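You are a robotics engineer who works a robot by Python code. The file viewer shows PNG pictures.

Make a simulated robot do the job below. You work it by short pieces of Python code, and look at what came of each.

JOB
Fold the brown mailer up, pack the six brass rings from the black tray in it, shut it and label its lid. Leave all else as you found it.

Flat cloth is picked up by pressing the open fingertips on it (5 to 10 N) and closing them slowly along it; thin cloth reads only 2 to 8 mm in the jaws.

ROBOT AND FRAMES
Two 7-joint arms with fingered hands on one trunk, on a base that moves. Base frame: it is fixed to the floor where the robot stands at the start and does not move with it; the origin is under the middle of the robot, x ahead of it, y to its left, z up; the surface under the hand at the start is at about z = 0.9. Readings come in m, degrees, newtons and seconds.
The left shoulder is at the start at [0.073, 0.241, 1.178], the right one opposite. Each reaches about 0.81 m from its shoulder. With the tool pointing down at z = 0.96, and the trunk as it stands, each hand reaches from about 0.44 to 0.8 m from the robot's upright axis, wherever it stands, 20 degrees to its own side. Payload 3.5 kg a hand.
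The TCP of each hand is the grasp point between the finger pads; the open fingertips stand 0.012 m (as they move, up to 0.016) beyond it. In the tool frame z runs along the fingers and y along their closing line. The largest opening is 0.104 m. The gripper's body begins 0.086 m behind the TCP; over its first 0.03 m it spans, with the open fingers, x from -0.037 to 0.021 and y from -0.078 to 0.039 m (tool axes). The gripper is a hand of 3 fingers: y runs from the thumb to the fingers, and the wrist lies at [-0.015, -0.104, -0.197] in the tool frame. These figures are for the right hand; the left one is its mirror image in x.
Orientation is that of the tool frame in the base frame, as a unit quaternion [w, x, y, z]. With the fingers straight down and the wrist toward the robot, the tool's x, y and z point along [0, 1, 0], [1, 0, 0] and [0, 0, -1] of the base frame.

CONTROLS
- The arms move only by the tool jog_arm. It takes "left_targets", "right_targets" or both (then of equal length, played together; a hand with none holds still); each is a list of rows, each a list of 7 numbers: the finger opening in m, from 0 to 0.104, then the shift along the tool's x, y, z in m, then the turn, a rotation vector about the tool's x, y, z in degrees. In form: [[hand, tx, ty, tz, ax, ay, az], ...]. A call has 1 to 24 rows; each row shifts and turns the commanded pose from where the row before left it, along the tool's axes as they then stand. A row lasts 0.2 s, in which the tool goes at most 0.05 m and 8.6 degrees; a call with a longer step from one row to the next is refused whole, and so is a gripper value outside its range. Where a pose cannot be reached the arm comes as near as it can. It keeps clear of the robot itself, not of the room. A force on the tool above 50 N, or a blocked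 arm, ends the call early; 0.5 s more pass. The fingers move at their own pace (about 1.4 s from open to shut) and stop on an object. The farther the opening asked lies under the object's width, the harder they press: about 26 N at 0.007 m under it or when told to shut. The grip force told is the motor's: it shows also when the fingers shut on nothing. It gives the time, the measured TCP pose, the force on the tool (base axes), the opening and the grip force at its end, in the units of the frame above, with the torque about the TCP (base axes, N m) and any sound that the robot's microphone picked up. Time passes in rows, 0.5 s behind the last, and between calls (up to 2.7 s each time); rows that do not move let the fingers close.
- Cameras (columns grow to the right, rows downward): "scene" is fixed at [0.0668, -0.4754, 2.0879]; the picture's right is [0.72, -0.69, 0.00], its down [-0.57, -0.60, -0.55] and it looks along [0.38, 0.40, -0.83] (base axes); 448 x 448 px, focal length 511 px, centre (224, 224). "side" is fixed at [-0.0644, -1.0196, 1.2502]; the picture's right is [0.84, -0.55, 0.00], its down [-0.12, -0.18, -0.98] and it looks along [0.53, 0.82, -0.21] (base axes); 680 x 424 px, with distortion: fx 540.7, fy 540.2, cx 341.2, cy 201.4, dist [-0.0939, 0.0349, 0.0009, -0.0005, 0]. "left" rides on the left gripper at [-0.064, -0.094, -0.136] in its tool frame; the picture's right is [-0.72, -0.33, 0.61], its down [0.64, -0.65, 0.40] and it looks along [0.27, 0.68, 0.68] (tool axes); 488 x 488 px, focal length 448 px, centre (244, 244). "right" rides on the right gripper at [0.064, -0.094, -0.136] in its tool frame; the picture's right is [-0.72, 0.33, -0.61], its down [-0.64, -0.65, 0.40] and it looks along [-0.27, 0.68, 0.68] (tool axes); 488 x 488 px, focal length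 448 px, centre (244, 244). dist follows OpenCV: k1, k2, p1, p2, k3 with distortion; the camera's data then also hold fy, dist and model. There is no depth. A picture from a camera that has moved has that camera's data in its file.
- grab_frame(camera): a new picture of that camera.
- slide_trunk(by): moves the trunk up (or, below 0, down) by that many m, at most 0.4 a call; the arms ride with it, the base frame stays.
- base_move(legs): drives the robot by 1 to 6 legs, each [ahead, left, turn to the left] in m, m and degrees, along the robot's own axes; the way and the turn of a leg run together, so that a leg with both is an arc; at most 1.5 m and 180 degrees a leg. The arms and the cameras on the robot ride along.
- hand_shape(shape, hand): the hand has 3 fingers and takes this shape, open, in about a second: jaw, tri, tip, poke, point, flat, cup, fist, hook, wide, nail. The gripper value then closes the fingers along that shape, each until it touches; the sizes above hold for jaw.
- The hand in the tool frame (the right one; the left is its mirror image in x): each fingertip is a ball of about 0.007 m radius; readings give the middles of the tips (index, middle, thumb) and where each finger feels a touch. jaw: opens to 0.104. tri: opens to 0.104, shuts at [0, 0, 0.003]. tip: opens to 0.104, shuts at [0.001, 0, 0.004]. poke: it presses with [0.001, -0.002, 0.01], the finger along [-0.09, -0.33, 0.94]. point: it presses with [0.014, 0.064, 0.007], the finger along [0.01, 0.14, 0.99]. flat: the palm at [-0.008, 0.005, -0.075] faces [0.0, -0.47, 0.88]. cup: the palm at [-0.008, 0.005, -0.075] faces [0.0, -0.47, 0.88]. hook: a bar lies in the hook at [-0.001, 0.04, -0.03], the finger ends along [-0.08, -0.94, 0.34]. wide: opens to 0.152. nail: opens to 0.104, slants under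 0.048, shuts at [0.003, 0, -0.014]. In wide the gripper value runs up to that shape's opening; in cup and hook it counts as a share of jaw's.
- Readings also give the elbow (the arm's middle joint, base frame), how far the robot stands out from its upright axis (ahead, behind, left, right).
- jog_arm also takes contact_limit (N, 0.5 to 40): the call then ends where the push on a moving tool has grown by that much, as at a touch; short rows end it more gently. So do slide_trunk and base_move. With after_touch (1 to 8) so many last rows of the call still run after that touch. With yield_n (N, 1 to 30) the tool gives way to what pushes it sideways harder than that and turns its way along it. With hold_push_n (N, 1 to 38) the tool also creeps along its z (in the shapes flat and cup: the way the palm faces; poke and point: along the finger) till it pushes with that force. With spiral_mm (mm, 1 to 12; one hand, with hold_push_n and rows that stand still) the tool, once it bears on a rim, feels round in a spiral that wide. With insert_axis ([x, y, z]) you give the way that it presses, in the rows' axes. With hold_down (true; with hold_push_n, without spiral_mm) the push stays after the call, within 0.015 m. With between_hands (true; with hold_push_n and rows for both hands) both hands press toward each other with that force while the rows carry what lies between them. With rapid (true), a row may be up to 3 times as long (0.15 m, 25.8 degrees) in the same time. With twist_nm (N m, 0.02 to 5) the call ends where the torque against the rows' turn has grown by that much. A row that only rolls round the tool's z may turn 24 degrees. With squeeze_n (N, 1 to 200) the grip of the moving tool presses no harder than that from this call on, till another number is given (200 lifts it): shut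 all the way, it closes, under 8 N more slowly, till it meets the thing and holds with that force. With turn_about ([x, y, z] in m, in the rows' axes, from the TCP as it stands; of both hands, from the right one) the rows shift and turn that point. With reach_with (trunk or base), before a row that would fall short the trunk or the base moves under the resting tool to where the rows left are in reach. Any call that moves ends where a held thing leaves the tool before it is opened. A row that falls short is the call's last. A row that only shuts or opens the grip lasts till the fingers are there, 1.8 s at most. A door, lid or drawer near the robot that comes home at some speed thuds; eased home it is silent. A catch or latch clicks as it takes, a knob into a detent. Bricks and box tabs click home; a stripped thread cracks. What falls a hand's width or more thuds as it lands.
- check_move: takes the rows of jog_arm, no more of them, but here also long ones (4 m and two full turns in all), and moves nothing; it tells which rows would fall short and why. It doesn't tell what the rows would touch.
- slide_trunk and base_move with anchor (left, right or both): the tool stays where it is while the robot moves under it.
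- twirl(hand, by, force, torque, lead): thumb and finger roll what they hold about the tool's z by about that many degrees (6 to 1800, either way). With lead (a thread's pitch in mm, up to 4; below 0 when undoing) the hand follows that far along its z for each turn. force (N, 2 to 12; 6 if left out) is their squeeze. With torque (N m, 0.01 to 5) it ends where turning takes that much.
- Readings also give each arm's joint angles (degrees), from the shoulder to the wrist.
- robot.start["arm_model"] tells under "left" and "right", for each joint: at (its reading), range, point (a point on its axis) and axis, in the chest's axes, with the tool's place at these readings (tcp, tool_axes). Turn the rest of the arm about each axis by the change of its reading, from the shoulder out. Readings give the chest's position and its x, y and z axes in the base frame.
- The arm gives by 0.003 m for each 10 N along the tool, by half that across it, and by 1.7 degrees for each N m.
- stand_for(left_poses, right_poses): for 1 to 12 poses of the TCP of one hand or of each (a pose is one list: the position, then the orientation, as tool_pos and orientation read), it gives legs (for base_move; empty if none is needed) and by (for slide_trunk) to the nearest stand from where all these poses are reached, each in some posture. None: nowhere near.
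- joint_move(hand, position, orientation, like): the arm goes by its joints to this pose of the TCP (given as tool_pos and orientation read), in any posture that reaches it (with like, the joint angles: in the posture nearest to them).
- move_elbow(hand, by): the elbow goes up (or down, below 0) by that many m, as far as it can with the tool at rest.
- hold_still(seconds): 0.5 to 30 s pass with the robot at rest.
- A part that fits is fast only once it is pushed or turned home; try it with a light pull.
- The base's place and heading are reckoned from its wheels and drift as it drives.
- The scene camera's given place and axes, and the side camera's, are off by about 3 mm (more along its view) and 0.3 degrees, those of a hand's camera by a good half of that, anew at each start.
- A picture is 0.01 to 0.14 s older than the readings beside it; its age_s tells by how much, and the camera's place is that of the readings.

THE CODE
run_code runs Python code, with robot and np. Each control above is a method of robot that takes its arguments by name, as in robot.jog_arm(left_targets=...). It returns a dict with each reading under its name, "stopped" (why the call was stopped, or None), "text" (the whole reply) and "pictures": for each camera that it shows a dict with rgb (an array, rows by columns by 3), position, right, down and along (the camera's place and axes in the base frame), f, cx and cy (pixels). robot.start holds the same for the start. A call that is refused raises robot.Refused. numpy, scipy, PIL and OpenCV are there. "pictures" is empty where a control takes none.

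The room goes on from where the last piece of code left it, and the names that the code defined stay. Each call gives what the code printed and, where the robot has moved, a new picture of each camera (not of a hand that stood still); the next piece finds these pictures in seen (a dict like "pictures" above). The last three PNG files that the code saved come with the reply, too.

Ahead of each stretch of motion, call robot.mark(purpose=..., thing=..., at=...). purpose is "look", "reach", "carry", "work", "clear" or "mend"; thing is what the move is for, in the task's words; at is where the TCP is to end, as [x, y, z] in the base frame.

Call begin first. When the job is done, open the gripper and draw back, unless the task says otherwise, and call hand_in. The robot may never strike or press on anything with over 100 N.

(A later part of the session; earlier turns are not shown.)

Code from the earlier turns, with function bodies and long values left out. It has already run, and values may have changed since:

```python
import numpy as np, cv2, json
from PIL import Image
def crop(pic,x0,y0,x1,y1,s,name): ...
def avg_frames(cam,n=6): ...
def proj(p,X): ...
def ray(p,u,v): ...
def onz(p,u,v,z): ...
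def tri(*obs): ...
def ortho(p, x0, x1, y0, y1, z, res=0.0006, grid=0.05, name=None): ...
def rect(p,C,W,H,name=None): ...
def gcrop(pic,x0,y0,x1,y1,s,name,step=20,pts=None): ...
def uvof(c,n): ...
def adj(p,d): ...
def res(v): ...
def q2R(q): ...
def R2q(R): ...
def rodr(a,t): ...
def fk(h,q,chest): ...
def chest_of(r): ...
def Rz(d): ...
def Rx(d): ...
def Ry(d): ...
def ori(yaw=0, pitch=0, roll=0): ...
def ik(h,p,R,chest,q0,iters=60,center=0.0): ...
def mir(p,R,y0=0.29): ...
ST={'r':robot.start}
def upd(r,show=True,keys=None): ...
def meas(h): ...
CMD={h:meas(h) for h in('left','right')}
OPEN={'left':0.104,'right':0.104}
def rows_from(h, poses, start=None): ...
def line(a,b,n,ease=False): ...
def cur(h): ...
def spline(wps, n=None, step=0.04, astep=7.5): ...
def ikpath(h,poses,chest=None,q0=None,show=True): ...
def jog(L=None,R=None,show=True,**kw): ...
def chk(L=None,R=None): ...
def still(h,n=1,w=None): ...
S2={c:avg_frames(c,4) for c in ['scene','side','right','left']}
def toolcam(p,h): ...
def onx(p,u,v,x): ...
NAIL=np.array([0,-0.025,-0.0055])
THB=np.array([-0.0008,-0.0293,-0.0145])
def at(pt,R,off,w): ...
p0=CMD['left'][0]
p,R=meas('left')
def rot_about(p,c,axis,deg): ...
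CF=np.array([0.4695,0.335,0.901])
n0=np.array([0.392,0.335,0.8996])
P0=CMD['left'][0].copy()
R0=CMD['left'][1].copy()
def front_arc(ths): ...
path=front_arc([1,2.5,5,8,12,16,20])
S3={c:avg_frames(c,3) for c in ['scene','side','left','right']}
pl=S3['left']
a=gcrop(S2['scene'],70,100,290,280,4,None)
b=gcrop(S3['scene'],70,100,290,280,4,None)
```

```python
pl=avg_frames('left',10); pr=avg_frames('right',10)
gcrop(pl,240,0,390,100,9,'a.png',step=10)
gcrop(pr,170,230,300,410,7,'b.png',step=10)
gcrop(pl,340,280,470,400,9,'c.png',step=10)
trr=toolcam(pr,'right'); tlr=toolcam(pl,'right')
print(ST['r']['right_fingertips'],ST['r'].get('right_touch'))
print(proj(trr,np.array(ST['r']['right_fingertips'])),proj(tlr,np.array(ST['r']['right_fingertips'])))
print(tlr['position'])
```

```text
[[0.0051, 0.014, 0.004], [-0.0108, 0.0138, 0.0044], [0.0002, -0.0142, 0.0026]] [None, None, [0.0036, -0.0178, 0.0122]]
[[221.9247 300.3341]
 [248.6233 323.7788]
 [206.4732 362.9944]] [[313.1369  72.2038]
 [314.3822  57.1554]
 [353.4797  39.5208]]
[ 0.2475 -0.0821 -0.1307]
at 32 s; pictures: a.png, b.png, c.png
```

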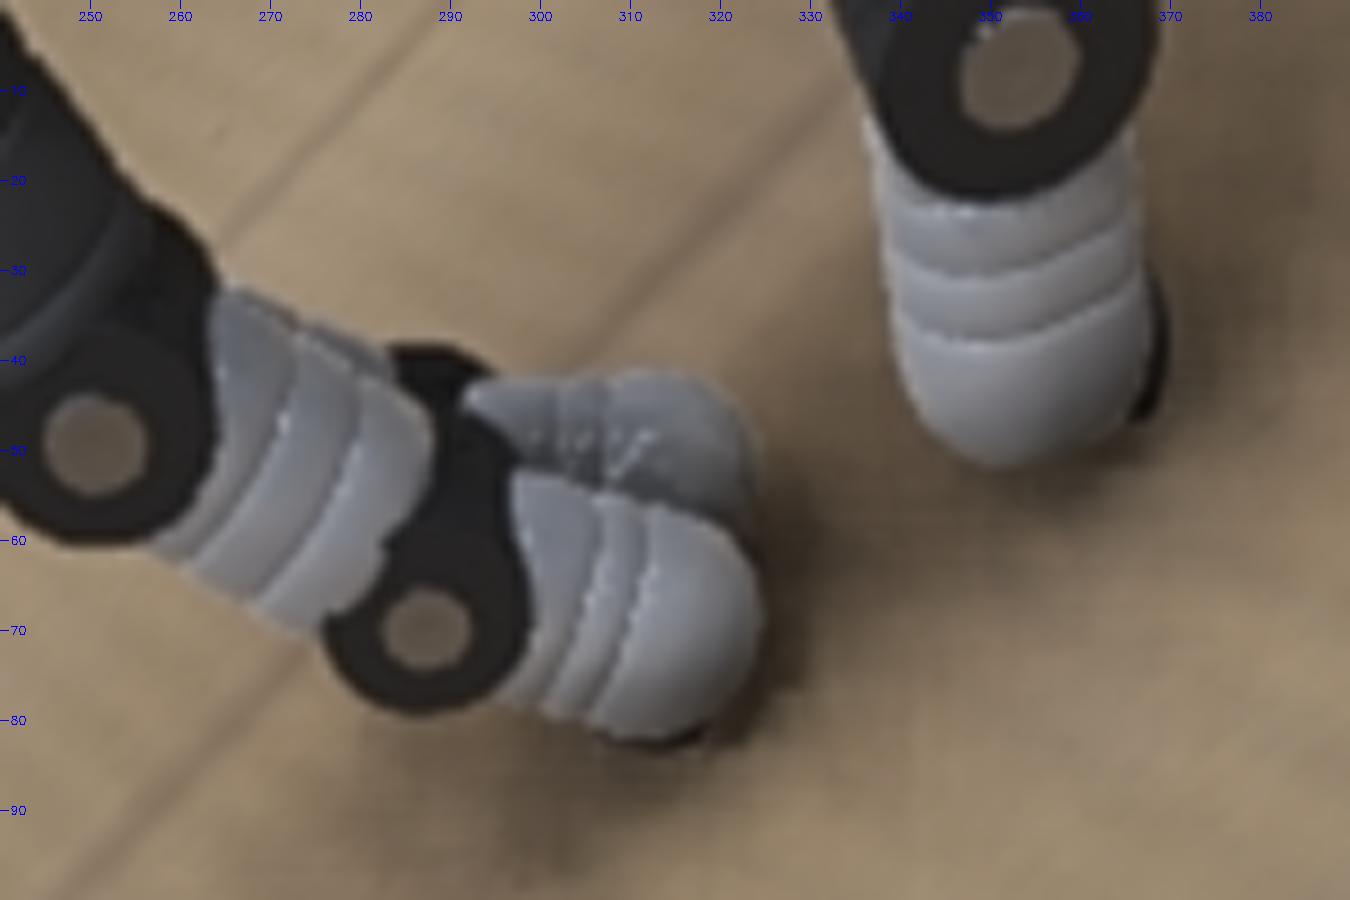

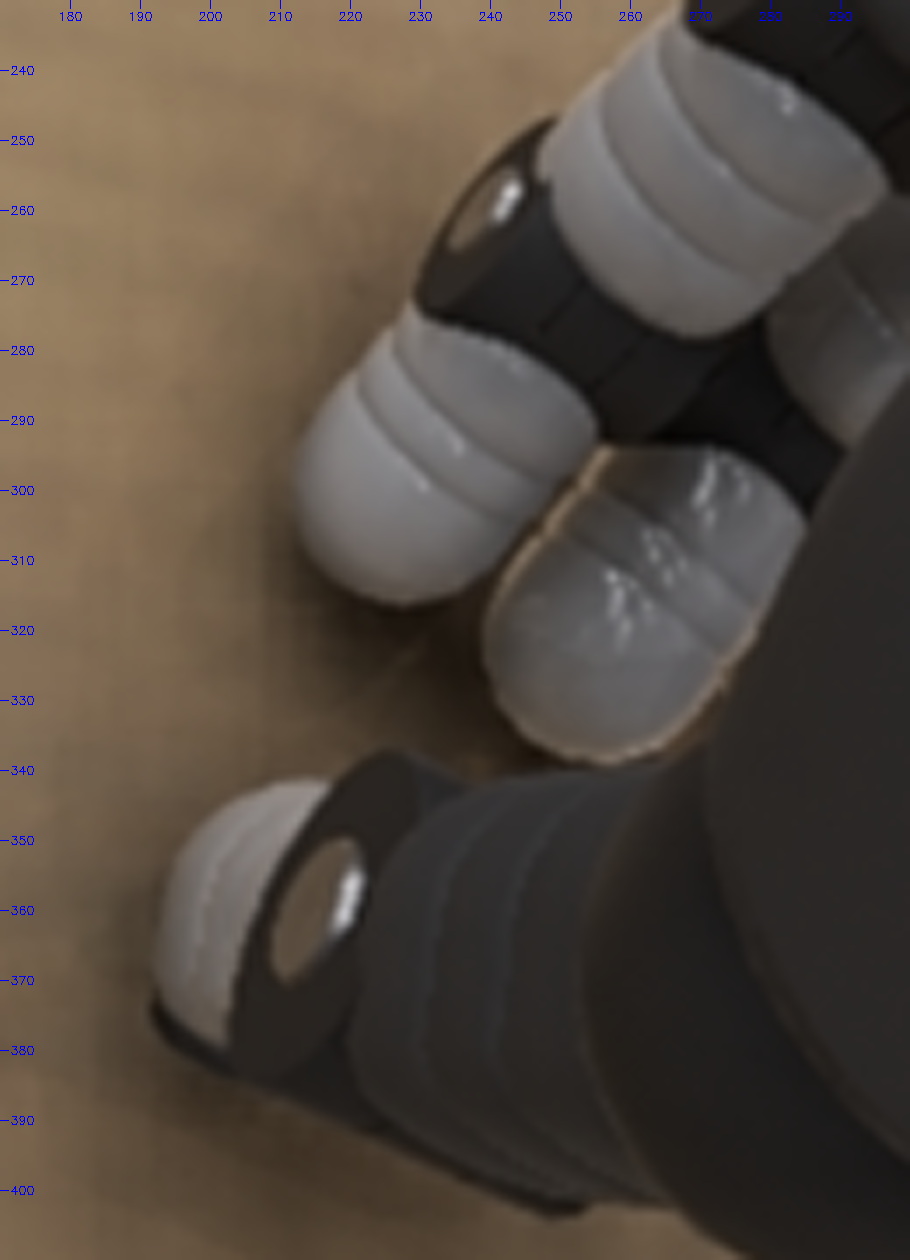

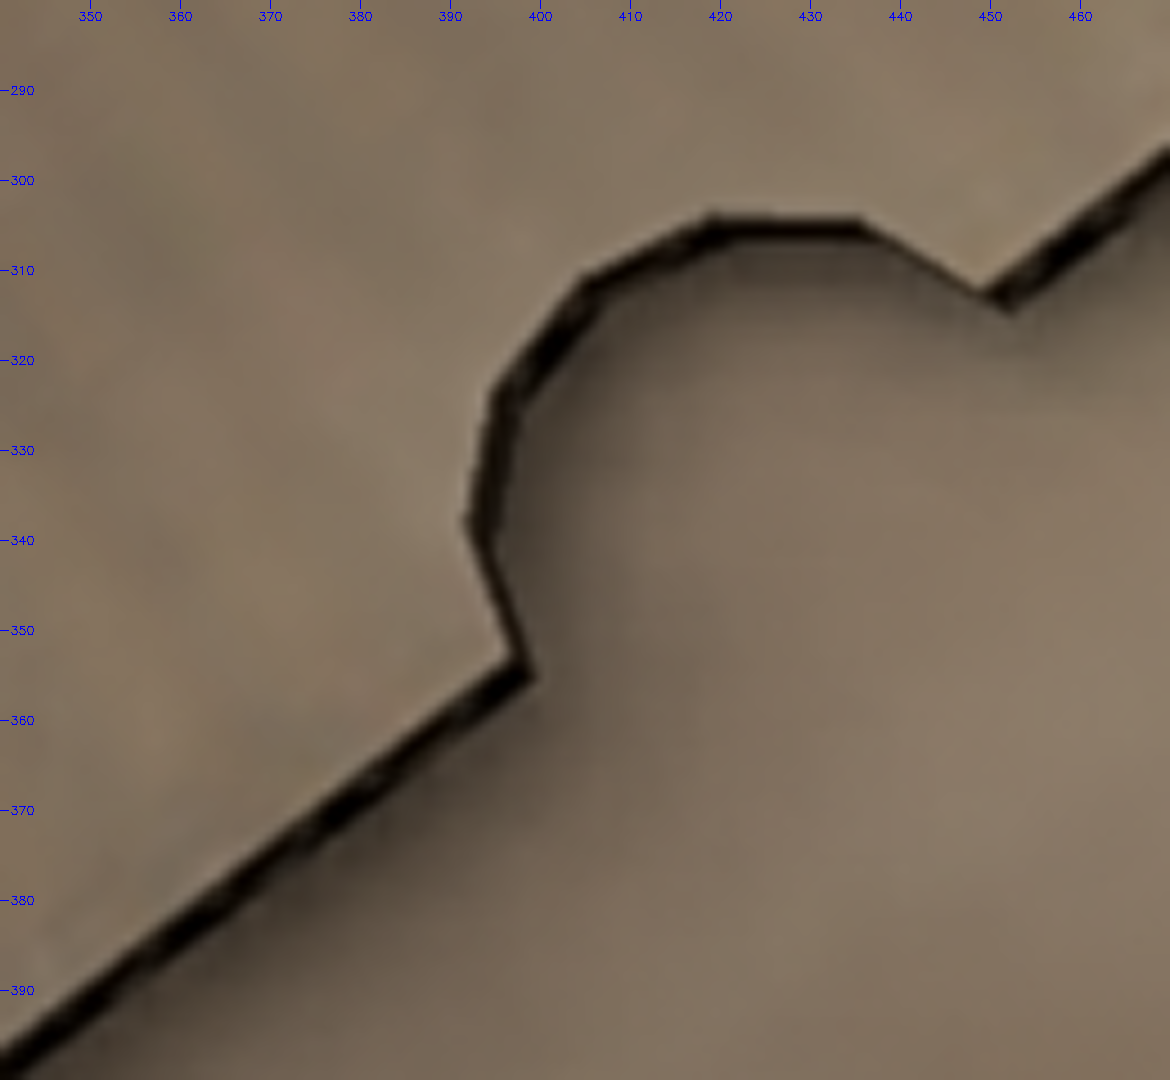

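```python
def thick(p,top,bot,z):
    T=onz(p,*top,z); f=lambda t:np.linalg.norm(proj(p,T-[0,0,t])-bot)
    ts=np.linspace(0,0.005,101); return ts[np.argmin([f(t) for t in ts])]
print(thick(pl,(397.2,352.7),(399.6,355.2),0.899),thick(pl,(449.3,312),(452.5,315),0.899))
# edge band width by profile
g=pl['rgb'].astype(float).mean(2)
from scipy.ndimage import map_coordinates
A=onz(pl,350,388.5,0.899);B=onz(pl,392,356.5,0.899)
prof=[]
for dz in np.arange(0.002,-0.0061,-0.0004):
    X=A+(B-A)*np.linspace(0,1,60)[:,None]+[0,0,dz]; uv=proj(pl,X)-0.5
    prof.append((round(dz*1000,1),int(map_coordinates(g,[uv[:,1],uv[:,0]],order=1).mean())))
print(prof)
# side-on view of the right fingertips in the right tool frame
def sideview(p,x,y0,y1,z0,z1,res=0.00005):
    Y,Z=np.meshgrid(np.arange(y1,y0,-res),np.arange(z0,z1,res))
    uv=(proj(p,np.stack([np.full_like(Y,x),Y,Z],-1))-0.5).astype(np.float32)
    im=np.ascontiguousarray(cv2.remap(p['rgb'],uv[...,0],uv[...,1],cv2.INTER_CUBIC))
    for y in np.arange(np.ceil(y0/0.005)*0.005,y1,0.005):
        for z in np.arange(np.ceil(z0/0.005)*0.005,z1,0.005):
            cv2.drawMarker(im,(int((y1-y)/res),int((z-z0)/res)),(0,0,255),cv2.MARKER_CROSS,6,1)
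        cv2.putText(im,'%d'%round(y*1000),(int((y1-y)/res),12),0,0.45,(0,0,255),1)
    for z in np.arange(np.ceil(z0/0.005)*0.005,z1,0.005): cv2.putText(im,'%d'%round(z*1000),(2,int((z-z0)/res)),0,0.45,(0,0,255),1)
    return np.clip(im.astype(float)*1.5,0,255).astype(np.uint8)
Image.fromarray(sideview(tlr,0.006,-0.035,0.04,-0.025,0.02)).save('a.png')
```

```text
0.0021000000000000003 0.00265
[(np.float64(2.0), 107), (np.float64(1.6), 108), (np.float64(1.2), 110), (np.float64(0.8), 110), (np.float64(0.4), 99), (np.float64(0.0), 73), (np.float64(-0.4), 43), (np.float64(-0.8), 21), (np.float64(-1.2), 12), (np.float64(-1.6), 11), (np.float64(-2.0), 16), (np.float64(-2.4), 26), (np.float64(-2.8), 40), (np.float64(-3.2), 51), (np.float64(-3.6), 55), (np.float64(-4.0), 57), (np.float64(-4.4), 58), (np.float64(-4.8), 59), (np.float64(-5.2), 60), (np.float64(-5.6), 62), (np.float64(-6.0), 64)]
at 32 s; pictures: a.png
```

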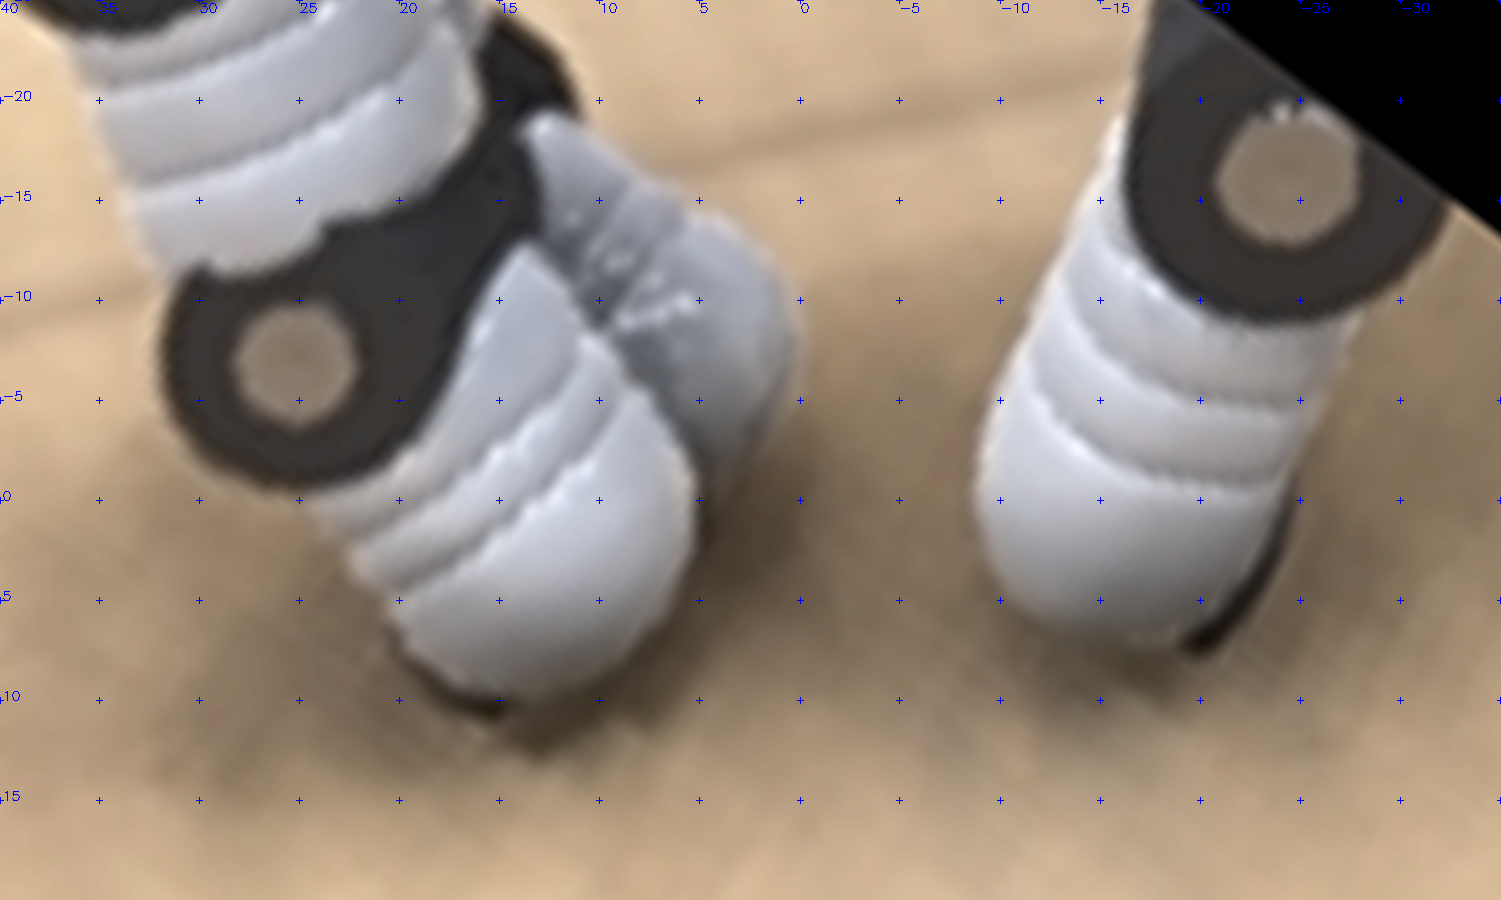

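```python
for w,thb in((0.044,THB),(0.068,np.array([0,-0.041,-0.008]))):
  for y in (0.335,0.36):
    for pit,yaw in((20,0),(26,0),(26,-15)):
        a=at([0.385,y,0.889],ori(yaw,pit),thb,w)
        path=line(cur('left'),a,6)
        c=robot.check_move(left_targets=rows_from('left',path)); o=ikpath('left',path,show=False)[-1]
        print(w,y,pit,yaw,c['text'].split('\n')[0][:150],'| q',np.round(o[0]).astype(int),'wrist',np.round(o[3][5],3))
```

```text
0.044 0.335 20 0 every row is in reach | q [  55   26  -87  134   -9 -108   84] wrist [0.252 0.351 1.035]
0.044 0.335 26 0 every row is in reach | q [  34   23  -72  134  -30 -100   66] wrist [0.237 0.351 1.02 ]
0.044 0.335 26 -15 every row is in reach | q [ 42  34 -77 138 -18 -86  69] wrist [0.246 0.389 1.02 ]
0.044 0.36 20 0 every row is in reach | q [  51   32  -83  137  -11 -105   82] wrist [0.252 0.376 1.035]
0.044 0.36 26 0 every row is in reach | q [ 33  29 -71 137 -28 -98  67] wrist [0.237 0.376 1.02 ]
0.044 0.36 26 -15 every row is in reach | q [ 42  40 -77 140 -17 -83  71] wrist [0.246 0.414 1.02 ]
0.068 0.335 20 0 every row is in reach | q [  63   26  -90  134   -3 -108   90] wrist [0.261 0.35  1.045]
0.068 0.335 26 0 every row is in reach | q [  42   24  -76  134  -24 -103   71] wrist [0.245 0.35  1.031]
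0.068 0.335 26 -15 every row is in reach | q [ 47  33 -79 138 -15 -88  70] wrist [0.254 0.386 1.031]
0.068 0.36 20 0 every row is in reach | q [  58   32  -86  137   -5 -105   86] wrist [0.261 0.375 1.045]
0.068 0.36 26 0 every row is in reach | q [  40   29  -74  138  -23 -101   71] wrist [0.245 0.375 1.031]
0.068 0.36 26 -15 every row is in reach | q [ 46  39 -78 140 -14 -85  71] wrist [0.254 0.411 1.031]
at 32 s; pictures: scene, side
```

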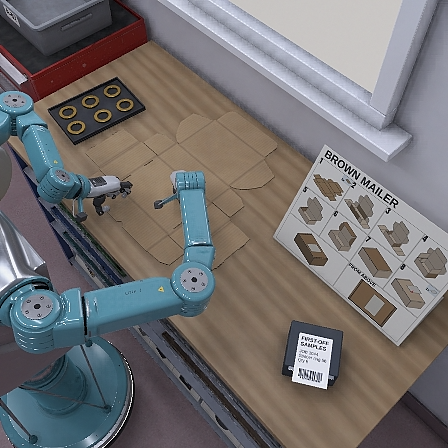

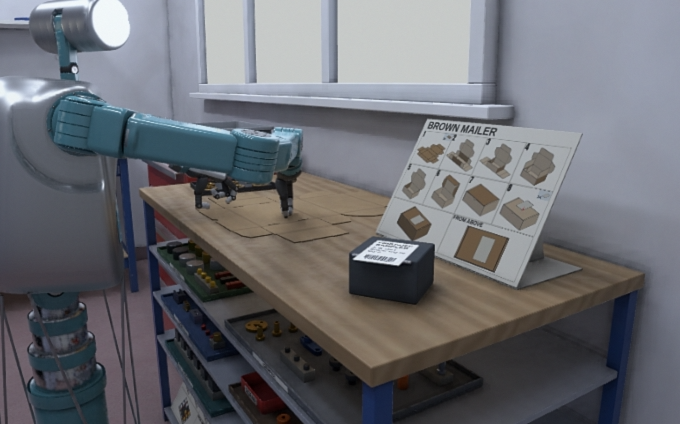

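```python
CMD['right']=meas('right')
robot.mark(purpose='mend',thing='brown mailer (firmer hold on its floor)',at=[0.578,0.236,0.913])
p0,R0=CMD['right']
Rn=ori(76,0)
path=[(p0+[0,0,0.012],R0,0.104)]+line((p0+[0,0,0.012],R0,0.104),(np.array([0.578,0.236,0.926]),Rn,0.104),5)+[(np.array([0.578,0.236,0.921]),Rn,0.104)]
c=chk(R=path)
r=jog(R=path)
if not r['stopped']:
    CMD['right']=meas('right')
    r=jog(R=still('right',5),hold_push_n=9,hold_down=True)
```

```text
every row is in reach
t 33.5 stopped None
  left [0.4263, 0.3331, 0.9228] F [0.8, 0.5, -1.3] w 0.0429 0.1 q [85, 27, -95, 134, 30, -100, 100]
  right [0.5776, 0.2343, 0.9147] F [0.1, -1.1, 3.3] w 0.0972 0.1 q [84, 22, -77, 71, 95, -60, -34]
  extra {'right_touch': [None, [-0.011, 0.062, 0.012], None], "right joints allow a turn about the tool's z of": [170.0, -40.0]}
   right meas-cmd mm [-0.4 -1.7 -6.3] deg [ 0.1  0.5 -0. ] tips [[0.0066, 0.0539, 0.0037], [-0.0107, 0.0589, 0.0045], [-0.0005, -0.0593, 0.001]]
   (cmd reset to measured)
t 34.7 stopped None
  left [0.4261, 0.3332, 0.9228] F [-0.3, 0.0, 0.3] w 0.0429 0.1 q [85, 28, -95, 134, 30, -100, 100]
  right [0.5778, 0.2352, 0.913] F [-0.7, -1.6, 9.2] w 0.0966 0.0 q [83, 23, -77, 72, 95, -60, -35]
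  extra {'left_mean force': [0.19, 0.3, -0.25], 'right_mean force': [-0.45, -1.51, 6.52], 'right_still pressing with': 9, 'right_touch': [None, [-0.0094, 0.0607, 0.0107], None], "right joints allow a turn about the tool's z of": [160.0, -40.0]}
   right meas-cmd mm [ 0.2  0.9 -1.7] deg [ 0.7 -0.6 -0. ] tips [[0.0066, 0.0539, 0.0037], [-0.0111, 0.0588, 0.0037], [-0.0005, -0.0593, 0.001]]
   (cmd reset to measured)
at 35 s; pictures: scene, right, side
```

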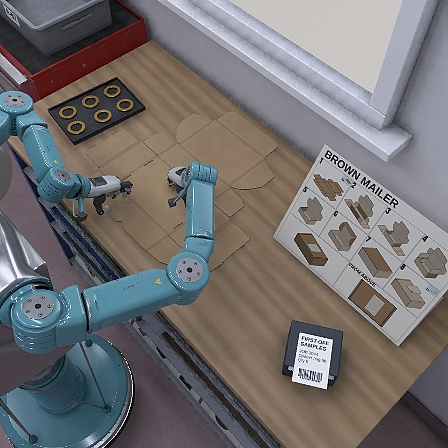

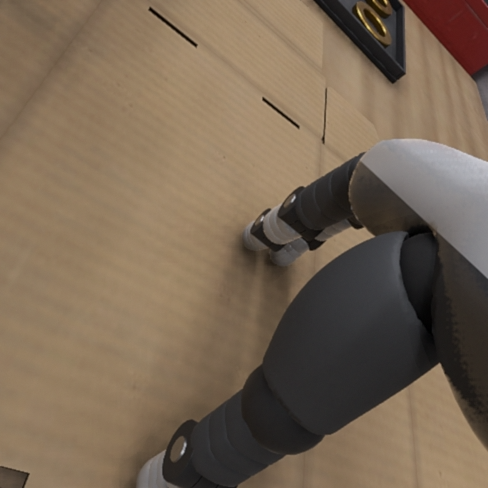

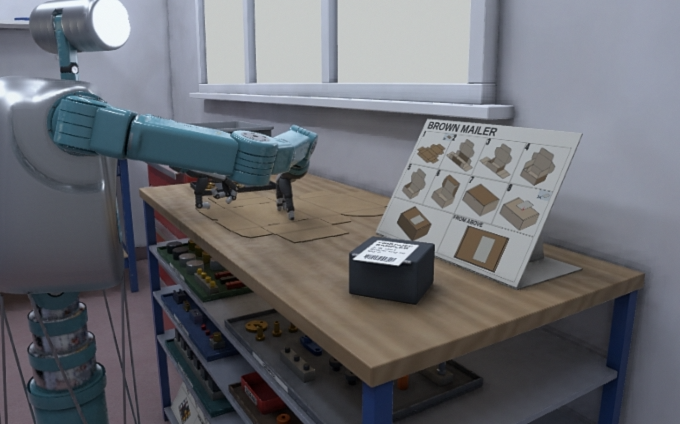

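```python
import re,ast
def cmd_offset(h):
    # where the commanded pose lies relative to the measured one (from check_move, no motion)
    c=robot.check_move(**{h+'_targets':[[OPEN[h],0,0,0,0,0,0]]})
    l=[l for l in c['text'].split('\n') if l.startswith(h+' fingertips')][0]
    T=np.array(ast.literal_eval(l[l.index('[['):])); p,R=meas(h)
    return (T-(p+np.array(ST['r'][h+'_fingertips'])@R.T)).mean(0)
print(cmd_offset('right'),cmd_offset('left'))
robot.mark(purpose='carry',thing='brown mailer (front wall over the bench edge)',at=[0.468,0.237,0.913])
r=upd(robot.base_move(legs=[[-0.11,0,0]]))
print(r['robot x, y, heading'])
for h in('left','right'): CMD[h]=meas(h)
print(cmd_offset('right'),cmd_offset('left'))
pl=avg_frames('left',2)
ortho(pl,0.25,0.55,0.14,0.50,0.899,0.0003,grid=0.02,name='a.png')
```

```text
[-0.0007 -0.0004 -0.0058] [-0.0002  0.001   0.0002]
t 38.7 stopped None
  left [0.3161, 0.3352, 0.9229] F [-0.4, -0.4, -0.3] w 0.0429 0.1 q [85, 28, -95, 134, 30, -100, 100]
  right [0.4685, 0.2374, 0.9136] F [-2.0, 0.6, 8.6] w 0.097 0.0 q [83, 22, -77, 72, 95, -60, -35]
  extra {'right_touch': [None, [-0.0109, 0.0609, 0.0117], None]}
[-0.1045, 0.2802, -0.7]
[-0.0003  0.0005 -0.0005] [0.0009 0.0009 0.0004]
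at 39 s; pictures: scene, right, left, side, a.png
```

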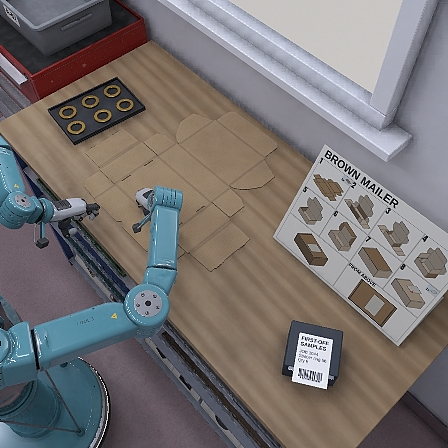

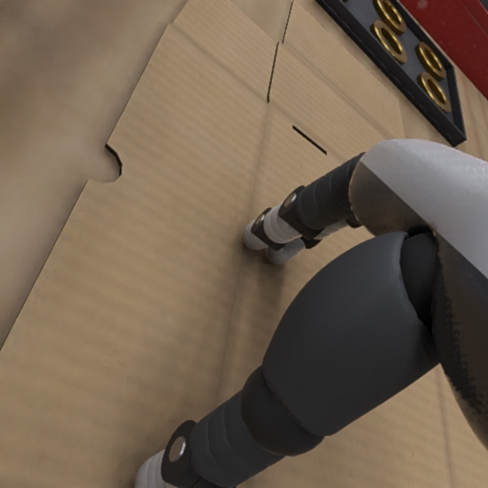

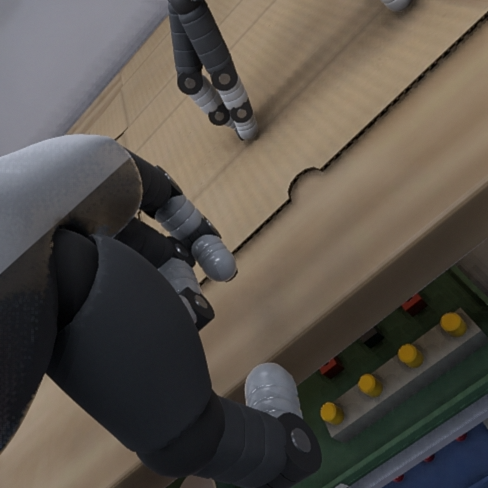

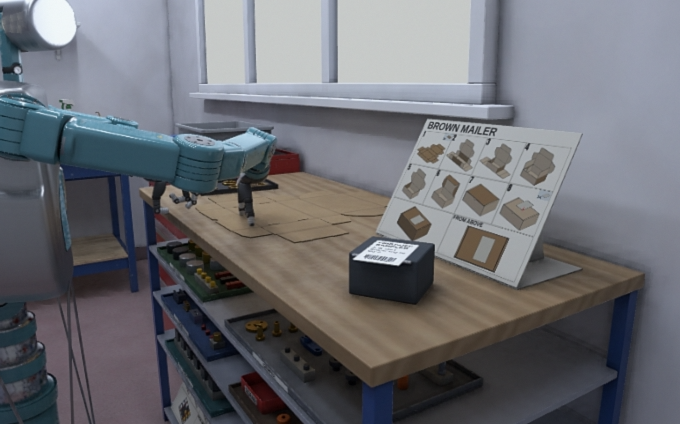

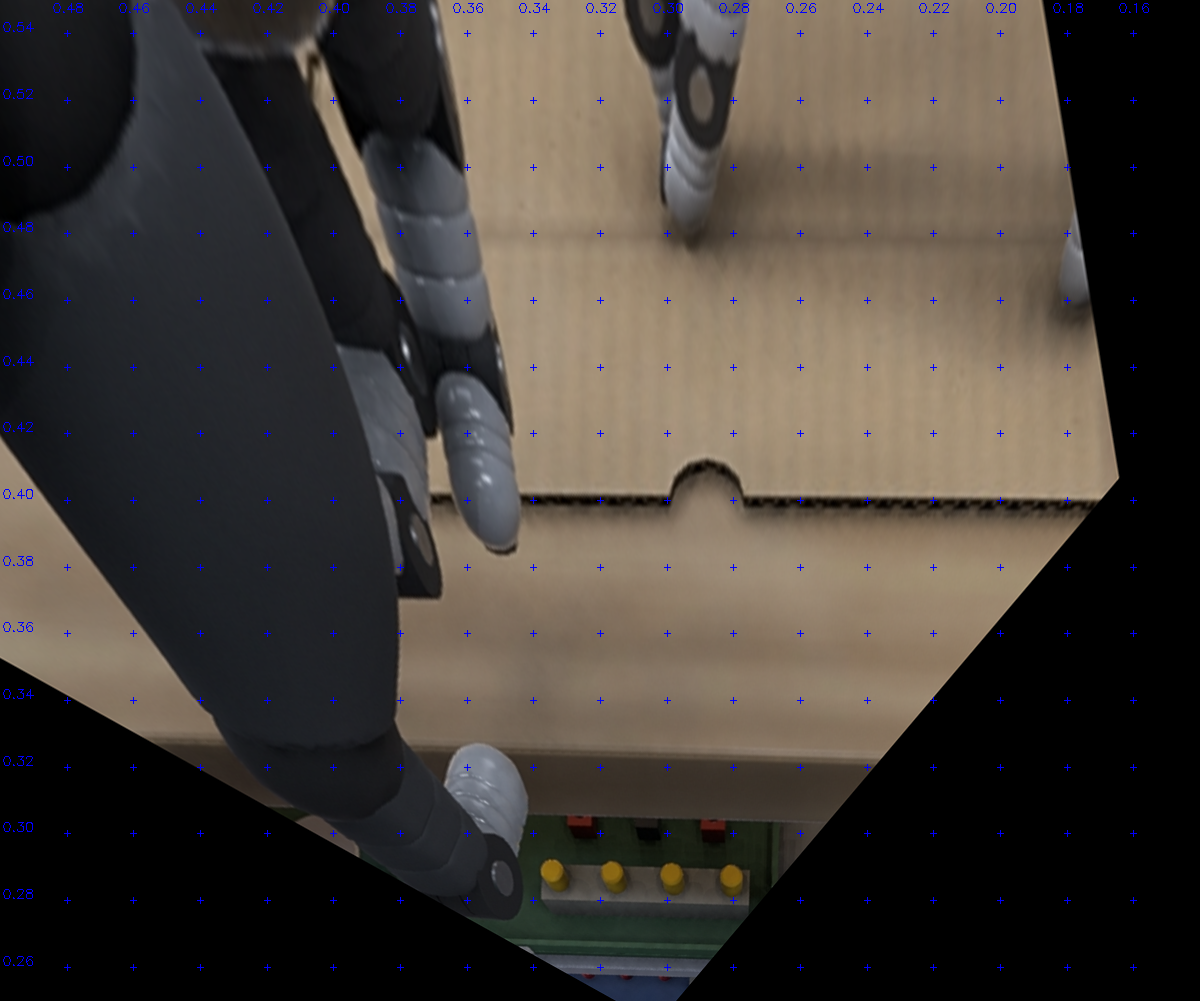

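```python
def sync(h):
    p,R=meas(h); CMD[h]=(p+cmd_offset(h),R)
sync('right')
POKE=np.array([0.001,-0.002,0.01])
Rp=ori(62,16)
a=at([0.572,0.287,0.935],Rp,POKE,0.104); b=at([0.572,0.287,0.903],Rp,POKE,0.104)
p0,R0=CMD['right']
path=spline([cur('right'),(p0+[0.008,0.003,0.022],R0,0.104),a],step=0.03,astep=5)
c=chk(R=path+line(a,b,2)); _=ikpath('right',path[-1:]+[b])
if 'every row' in c['text']:
    robot.mark(purpose='mend',thing='brown mailer (press its floor with the rubber pad)',at=b[0].tolist())
    r=jog(R=path)
    if not r['stopped']:
        r=upd(robot.hand_shape(shape='poke',hand='right')); print(r['right_fingertips'])
```

```text
every row is in reach
[0.572 0.286 0.945] err 0.000 m 30 [ 82   7 -63  42  94 -50 -44] [0.26 0.03 1.1 ]
[0.572 0.286 0.913] err 0.000 m 28 [ 78   5 -58  38  91 -50 -49] [0.25 0.04 1.09]
t 42.5 stopped None
  left [0.3177, 0.3345, 0.9222] F [0.4, -0.3, -0.1] w 0.0429 0.2 q [85, 27, -95, 134, 30, -100, 100]
  right [0.569, 0.2857, 0.9429] F [-0.2, 0.5, -1.2] w 0.0967 0.0 q [82, 8, -67, 44, 97, -49, -43]
  extra {"right joints allow a turn about the tool's z of": [10.0, -10.0]}
   right meas-cmd mm [-3.5 -0.1 -2.3] deg [ 0.   0.2 -0.1] tips [[0.0054, 0.0562, 0.0041], [-0.011, 0.0595, 0.0035], [-0.0005, -0.0593, 0.001]]
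t 44.1 stopped None
  left [0.3177, 0.3346, 0.9221] F [-0.3, 0.2, 0.3] w 0.0429 0.1 q [85, 28, -95, 134, 30, -100, 100]
  right [0.569, 0.2857, 0.9429] F [0.2, 1.0, -0.3] w 0.0 0.1 q [82, 9, -67, 45, 97, -48, -42]
[[0.0007, 0.0082, 0.0046], [-0.0093, -0.004, -0.0415], [0.0349, 0.0402, -0.0309]]
at 44 s; pictures: scene, right, side
```

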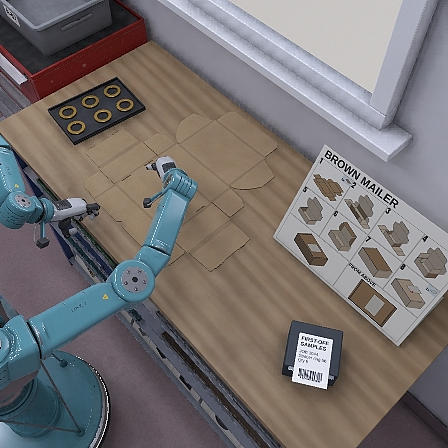

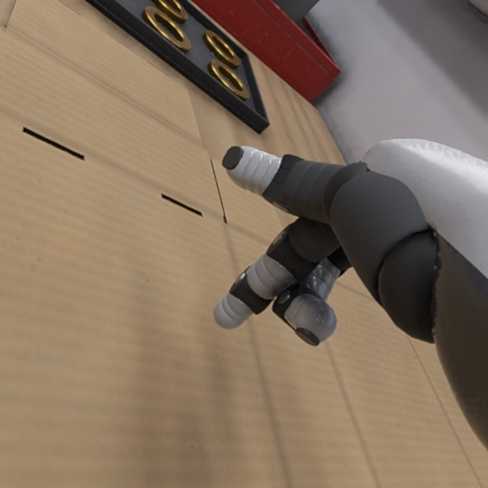

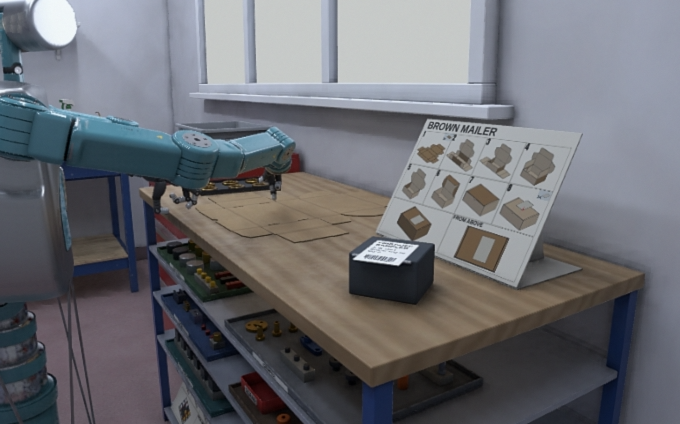

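```python
pr=avg_frames('right',3); trr=toolcam(pr,'right')
gcrop(pr,190,130,400,360,5,'a.png',step=10,pts=proj(trr,np.array(ST['r']['right_fingertips'])))
Image.fromarray(sideview(trr,0.008,-0.03,0.06,-0.07,0.02,0.0001)).save('b.png')
print(robot.check_move(right_targets=[[0.104,0,0,0,0,0,0]])['text'])
```

```text
every row is in reach
right fingertips at the last pose, as now bent (base frame): [[0.575, 0.295, 0.943], [0.572, 0.268, 0.984], [0.555, 0.328, 0.986]]
at 44 s; pictures: scene, side, a.png, b.png
```

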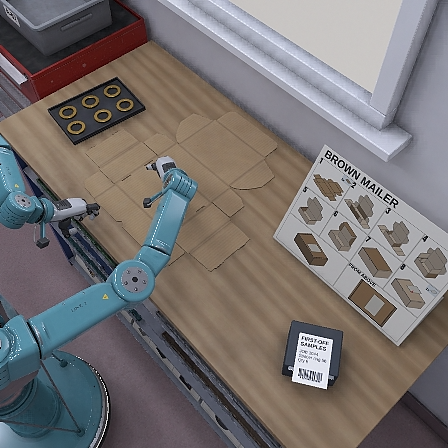

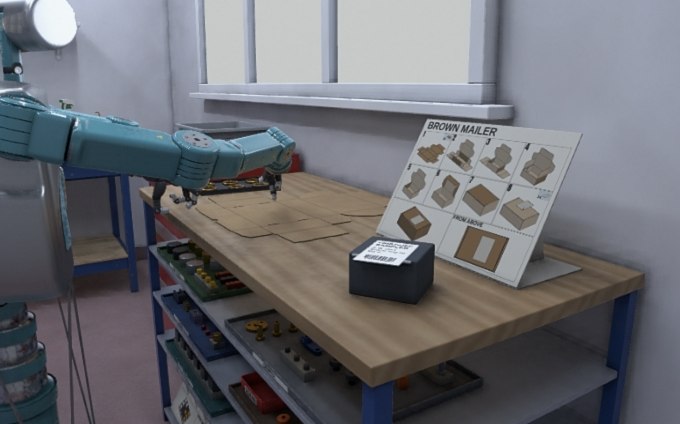

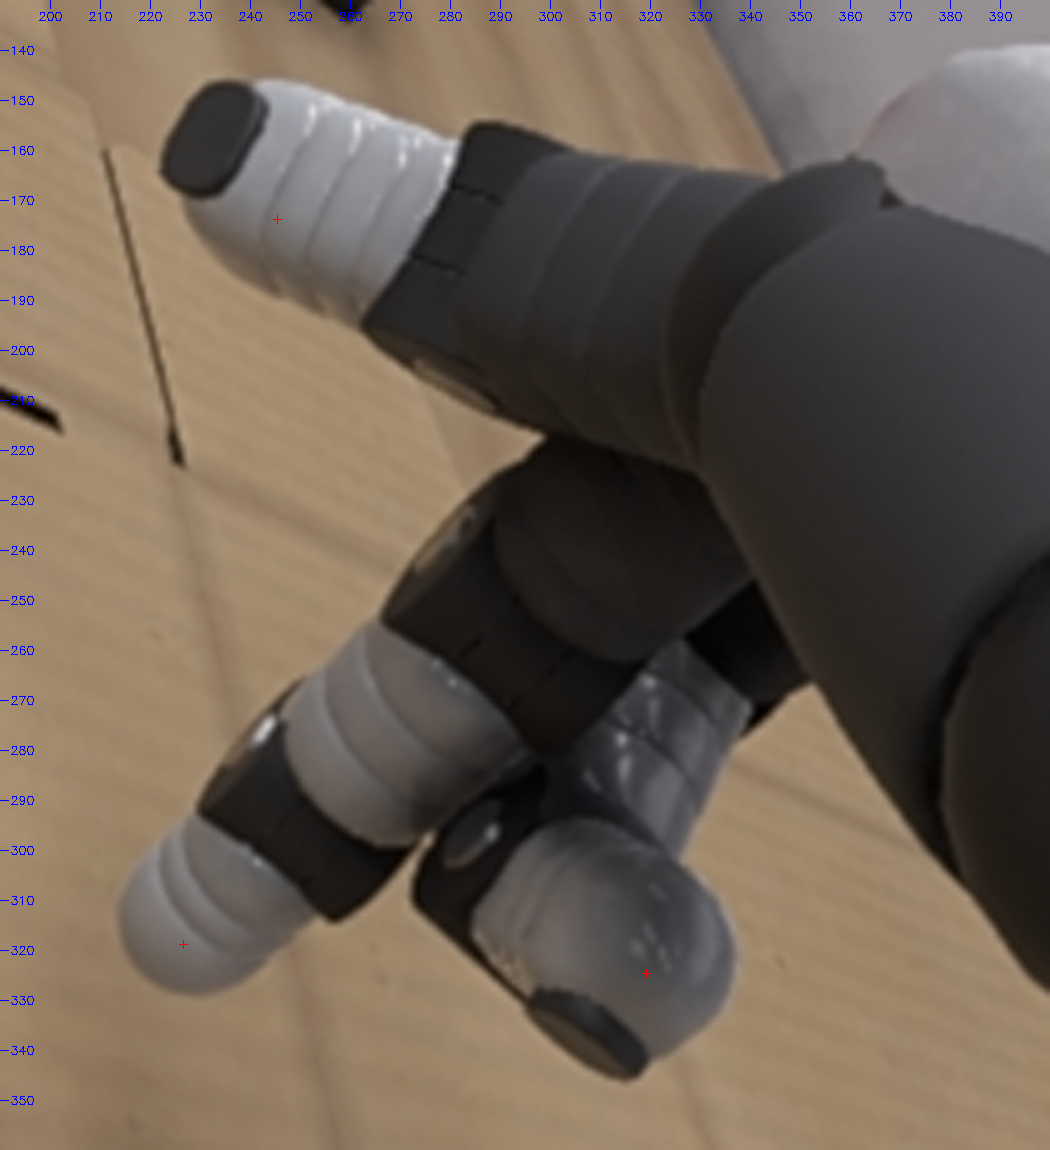

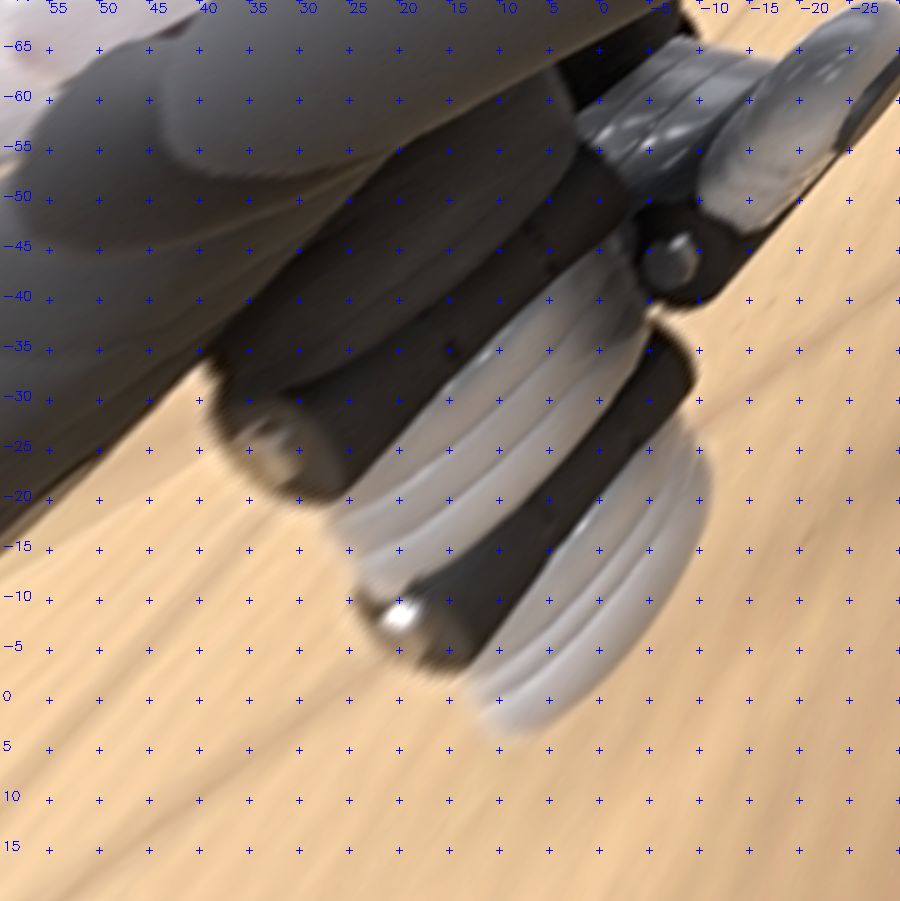

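```python
sync('right'); OPEN['right']=0.0
Rp=ori(62,22); IDX=np.array([0.0007,0.005,0.0046])
a=at([0.572,0.287,0.918],Rp,IDX,0.0)
path=line(cur('right'),a,5,ease=True)
r=jog(R=path)
```

```text
t 45.6 stopped None
  left [0.3177, 0.3346, 0.9221] F [-1.3, 0.0, 0.7] w 0.0429 0.1 q [85, 28, -95, 134, 30, -100, 100]
  right [0.5696, 0.28, 0.9194] F [0.6, -0.2, 0.1] w 0.0 0.0 q [76, 11, -62, 46, 100, -44, -51]
  extra {"right joints allow a turn about the tool's z of": [10.0, -10.0]}
   right meas-cmd mm [-0.  -1.1 -1. ] deg [ 0.2 -0.4 -0.1] tips [[0.0007, 0.0082, 0.0046], [-0.0091, -0.0035, -0.0471], [0.036, 0.041, -0.0309]]
at 46 s; pictures: scene, right, side
```

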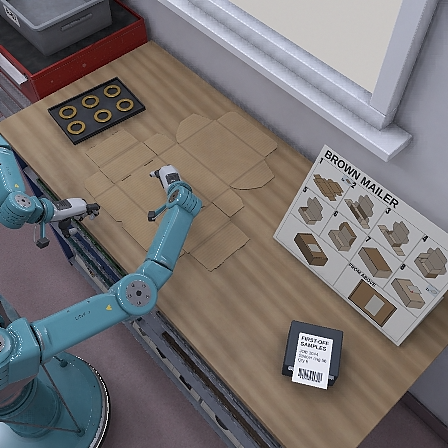

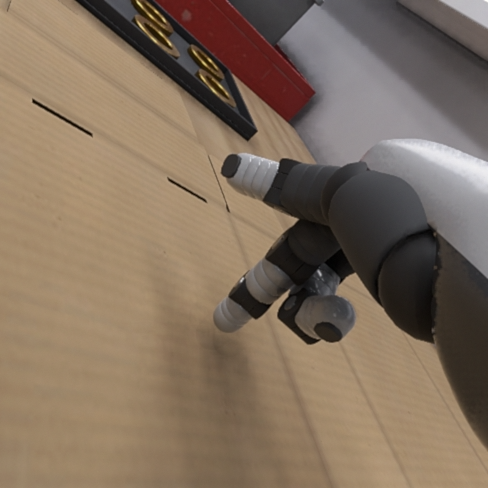

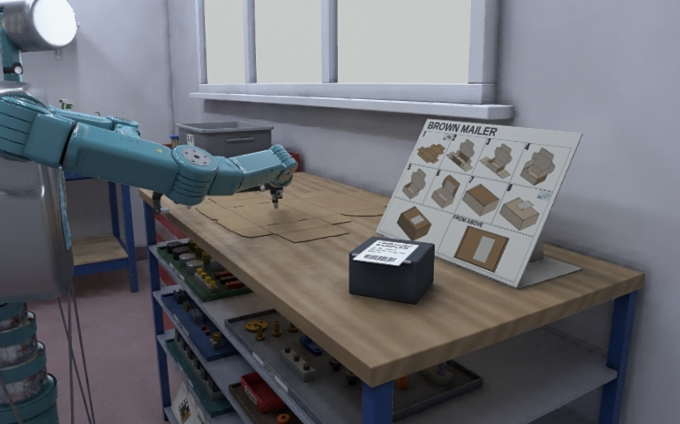

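```python
IDX=np.array([0.0007,0.0082,0.0046])
robot.mark(purpose='work',thing='brown mailer (press its floor)',at=[0.570,0.280,0.910])
r=jog(R=still('right',5),hold_push_n=9,hold_down=True)
p,R=meas('right'); tc=np.array(r['right_touch'][0]); print('touch offset tool',tc-np.array(r['right_fingertips'][0]),'base',p+R@tc)
```

```text
t 47.1 stopped None
  left [0.3168, 0.336, 0.9226] F [-0.5, 0.1, -0.9] w 0.0429 0.2 q [85, 28, -95, 134, 30, -100, 100]
  right [0.5721, 0.2818, 0.909] F [-1.3, 0.2, 8.2] w 0.0 0.0 q [75, 9, -61, 43, 101, -44, -54]
  extra {'left_mean force': [0.19, -0.24, 0.04], 'right_mean force': [-0.53, 0.01, 3.98], 'right_still pressing with': 9, 'right_touch': [[0.0026, 0.0102, 0.0115], None, None], "right joints allow a turn about the tool's z of": [10.0, -10.0]}
   right meas-cmd mm [  2.5   0.7 -11.4] deg [ 0.6 -0.5 -0. ] tips [[0.001, 0.0076, 0.0049], [-0.0091, -0.0035, -0.0471], [0.0364, 0.0397, -0.0304]]
   (cmd reset to measured)
touch offset tool [0.0016 0.0026 0.0066] base [0.5763 0.2952 0.9023]
at 47 s; pictures: scene, right, side
```

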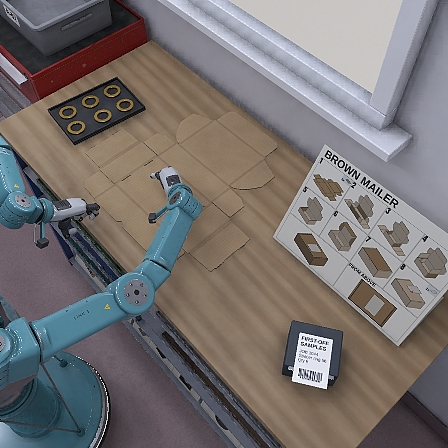

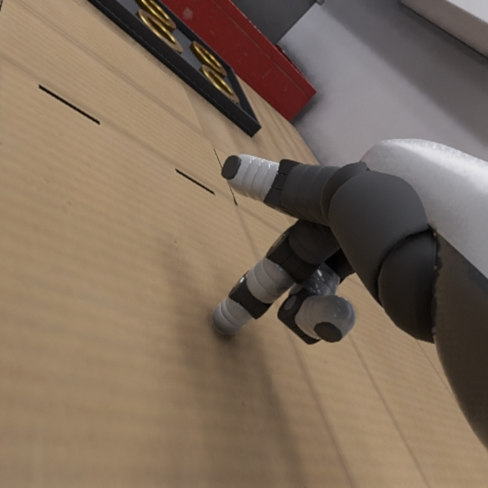

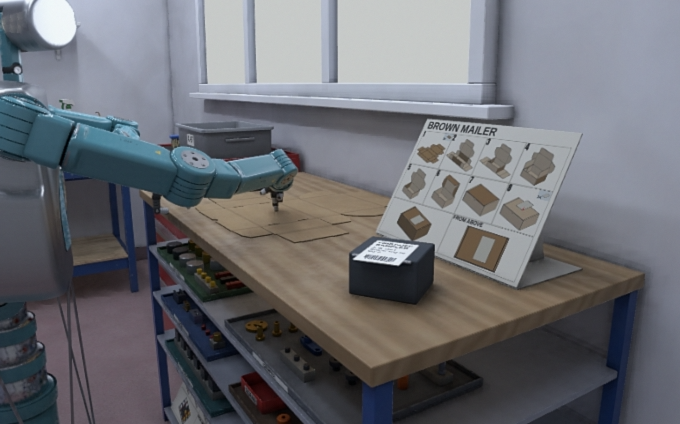

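```python
S4=avg_frames('left',2)
p0,R0=CMD['right']
robot.mark(purpose='carry',thing='brown mailer (front wall over the bench edge)',at=(p0+[-0.117,0,0]).tolist())
r=jog(R=line(cur('right'),(p0+[-0.025,0,0],R0,0.0),4),hold_push_n=8,hold_down=True)
pl=avg_frames('left',2)
ortho(pl,0.25,0.55,0.14,0.50,0.899,0.0003,grid=0.02,name='a.png')
```

```text
t 48.4 stopped None
  left [0.3172, 0.3358, 0.9227] F [-0.3, 0.4, 0.0] w 0.0429 0.0 q [85, 28, -95, 134, 30, -100, 100]
  right [0.55, 0.2808, 0.9102] F [2.9, 0.1, 10.0] w 0.0 0.1 q [73, 15, -64, 57, 96, -40, -44]
  extra {'right_still pressing with': 8, 'right_touch': [[0.0062, 0.005, 0.0107], None, None], "right joints allow a turn about the tool's z of": [10.0, -20.0]}
   right meas-cmd mm [ 2.9 -1.   1.2] deg [ 0.1 -0.3 -0.4] tips [[0.0032, 0.0025, 0.0044], [-0.0091, -0.0035, -0.0471], [0.0371, 0.0394, -0.031]]
   (cmd reset to measured)
at 48 s; pictures: scene, right, side, a.png
```

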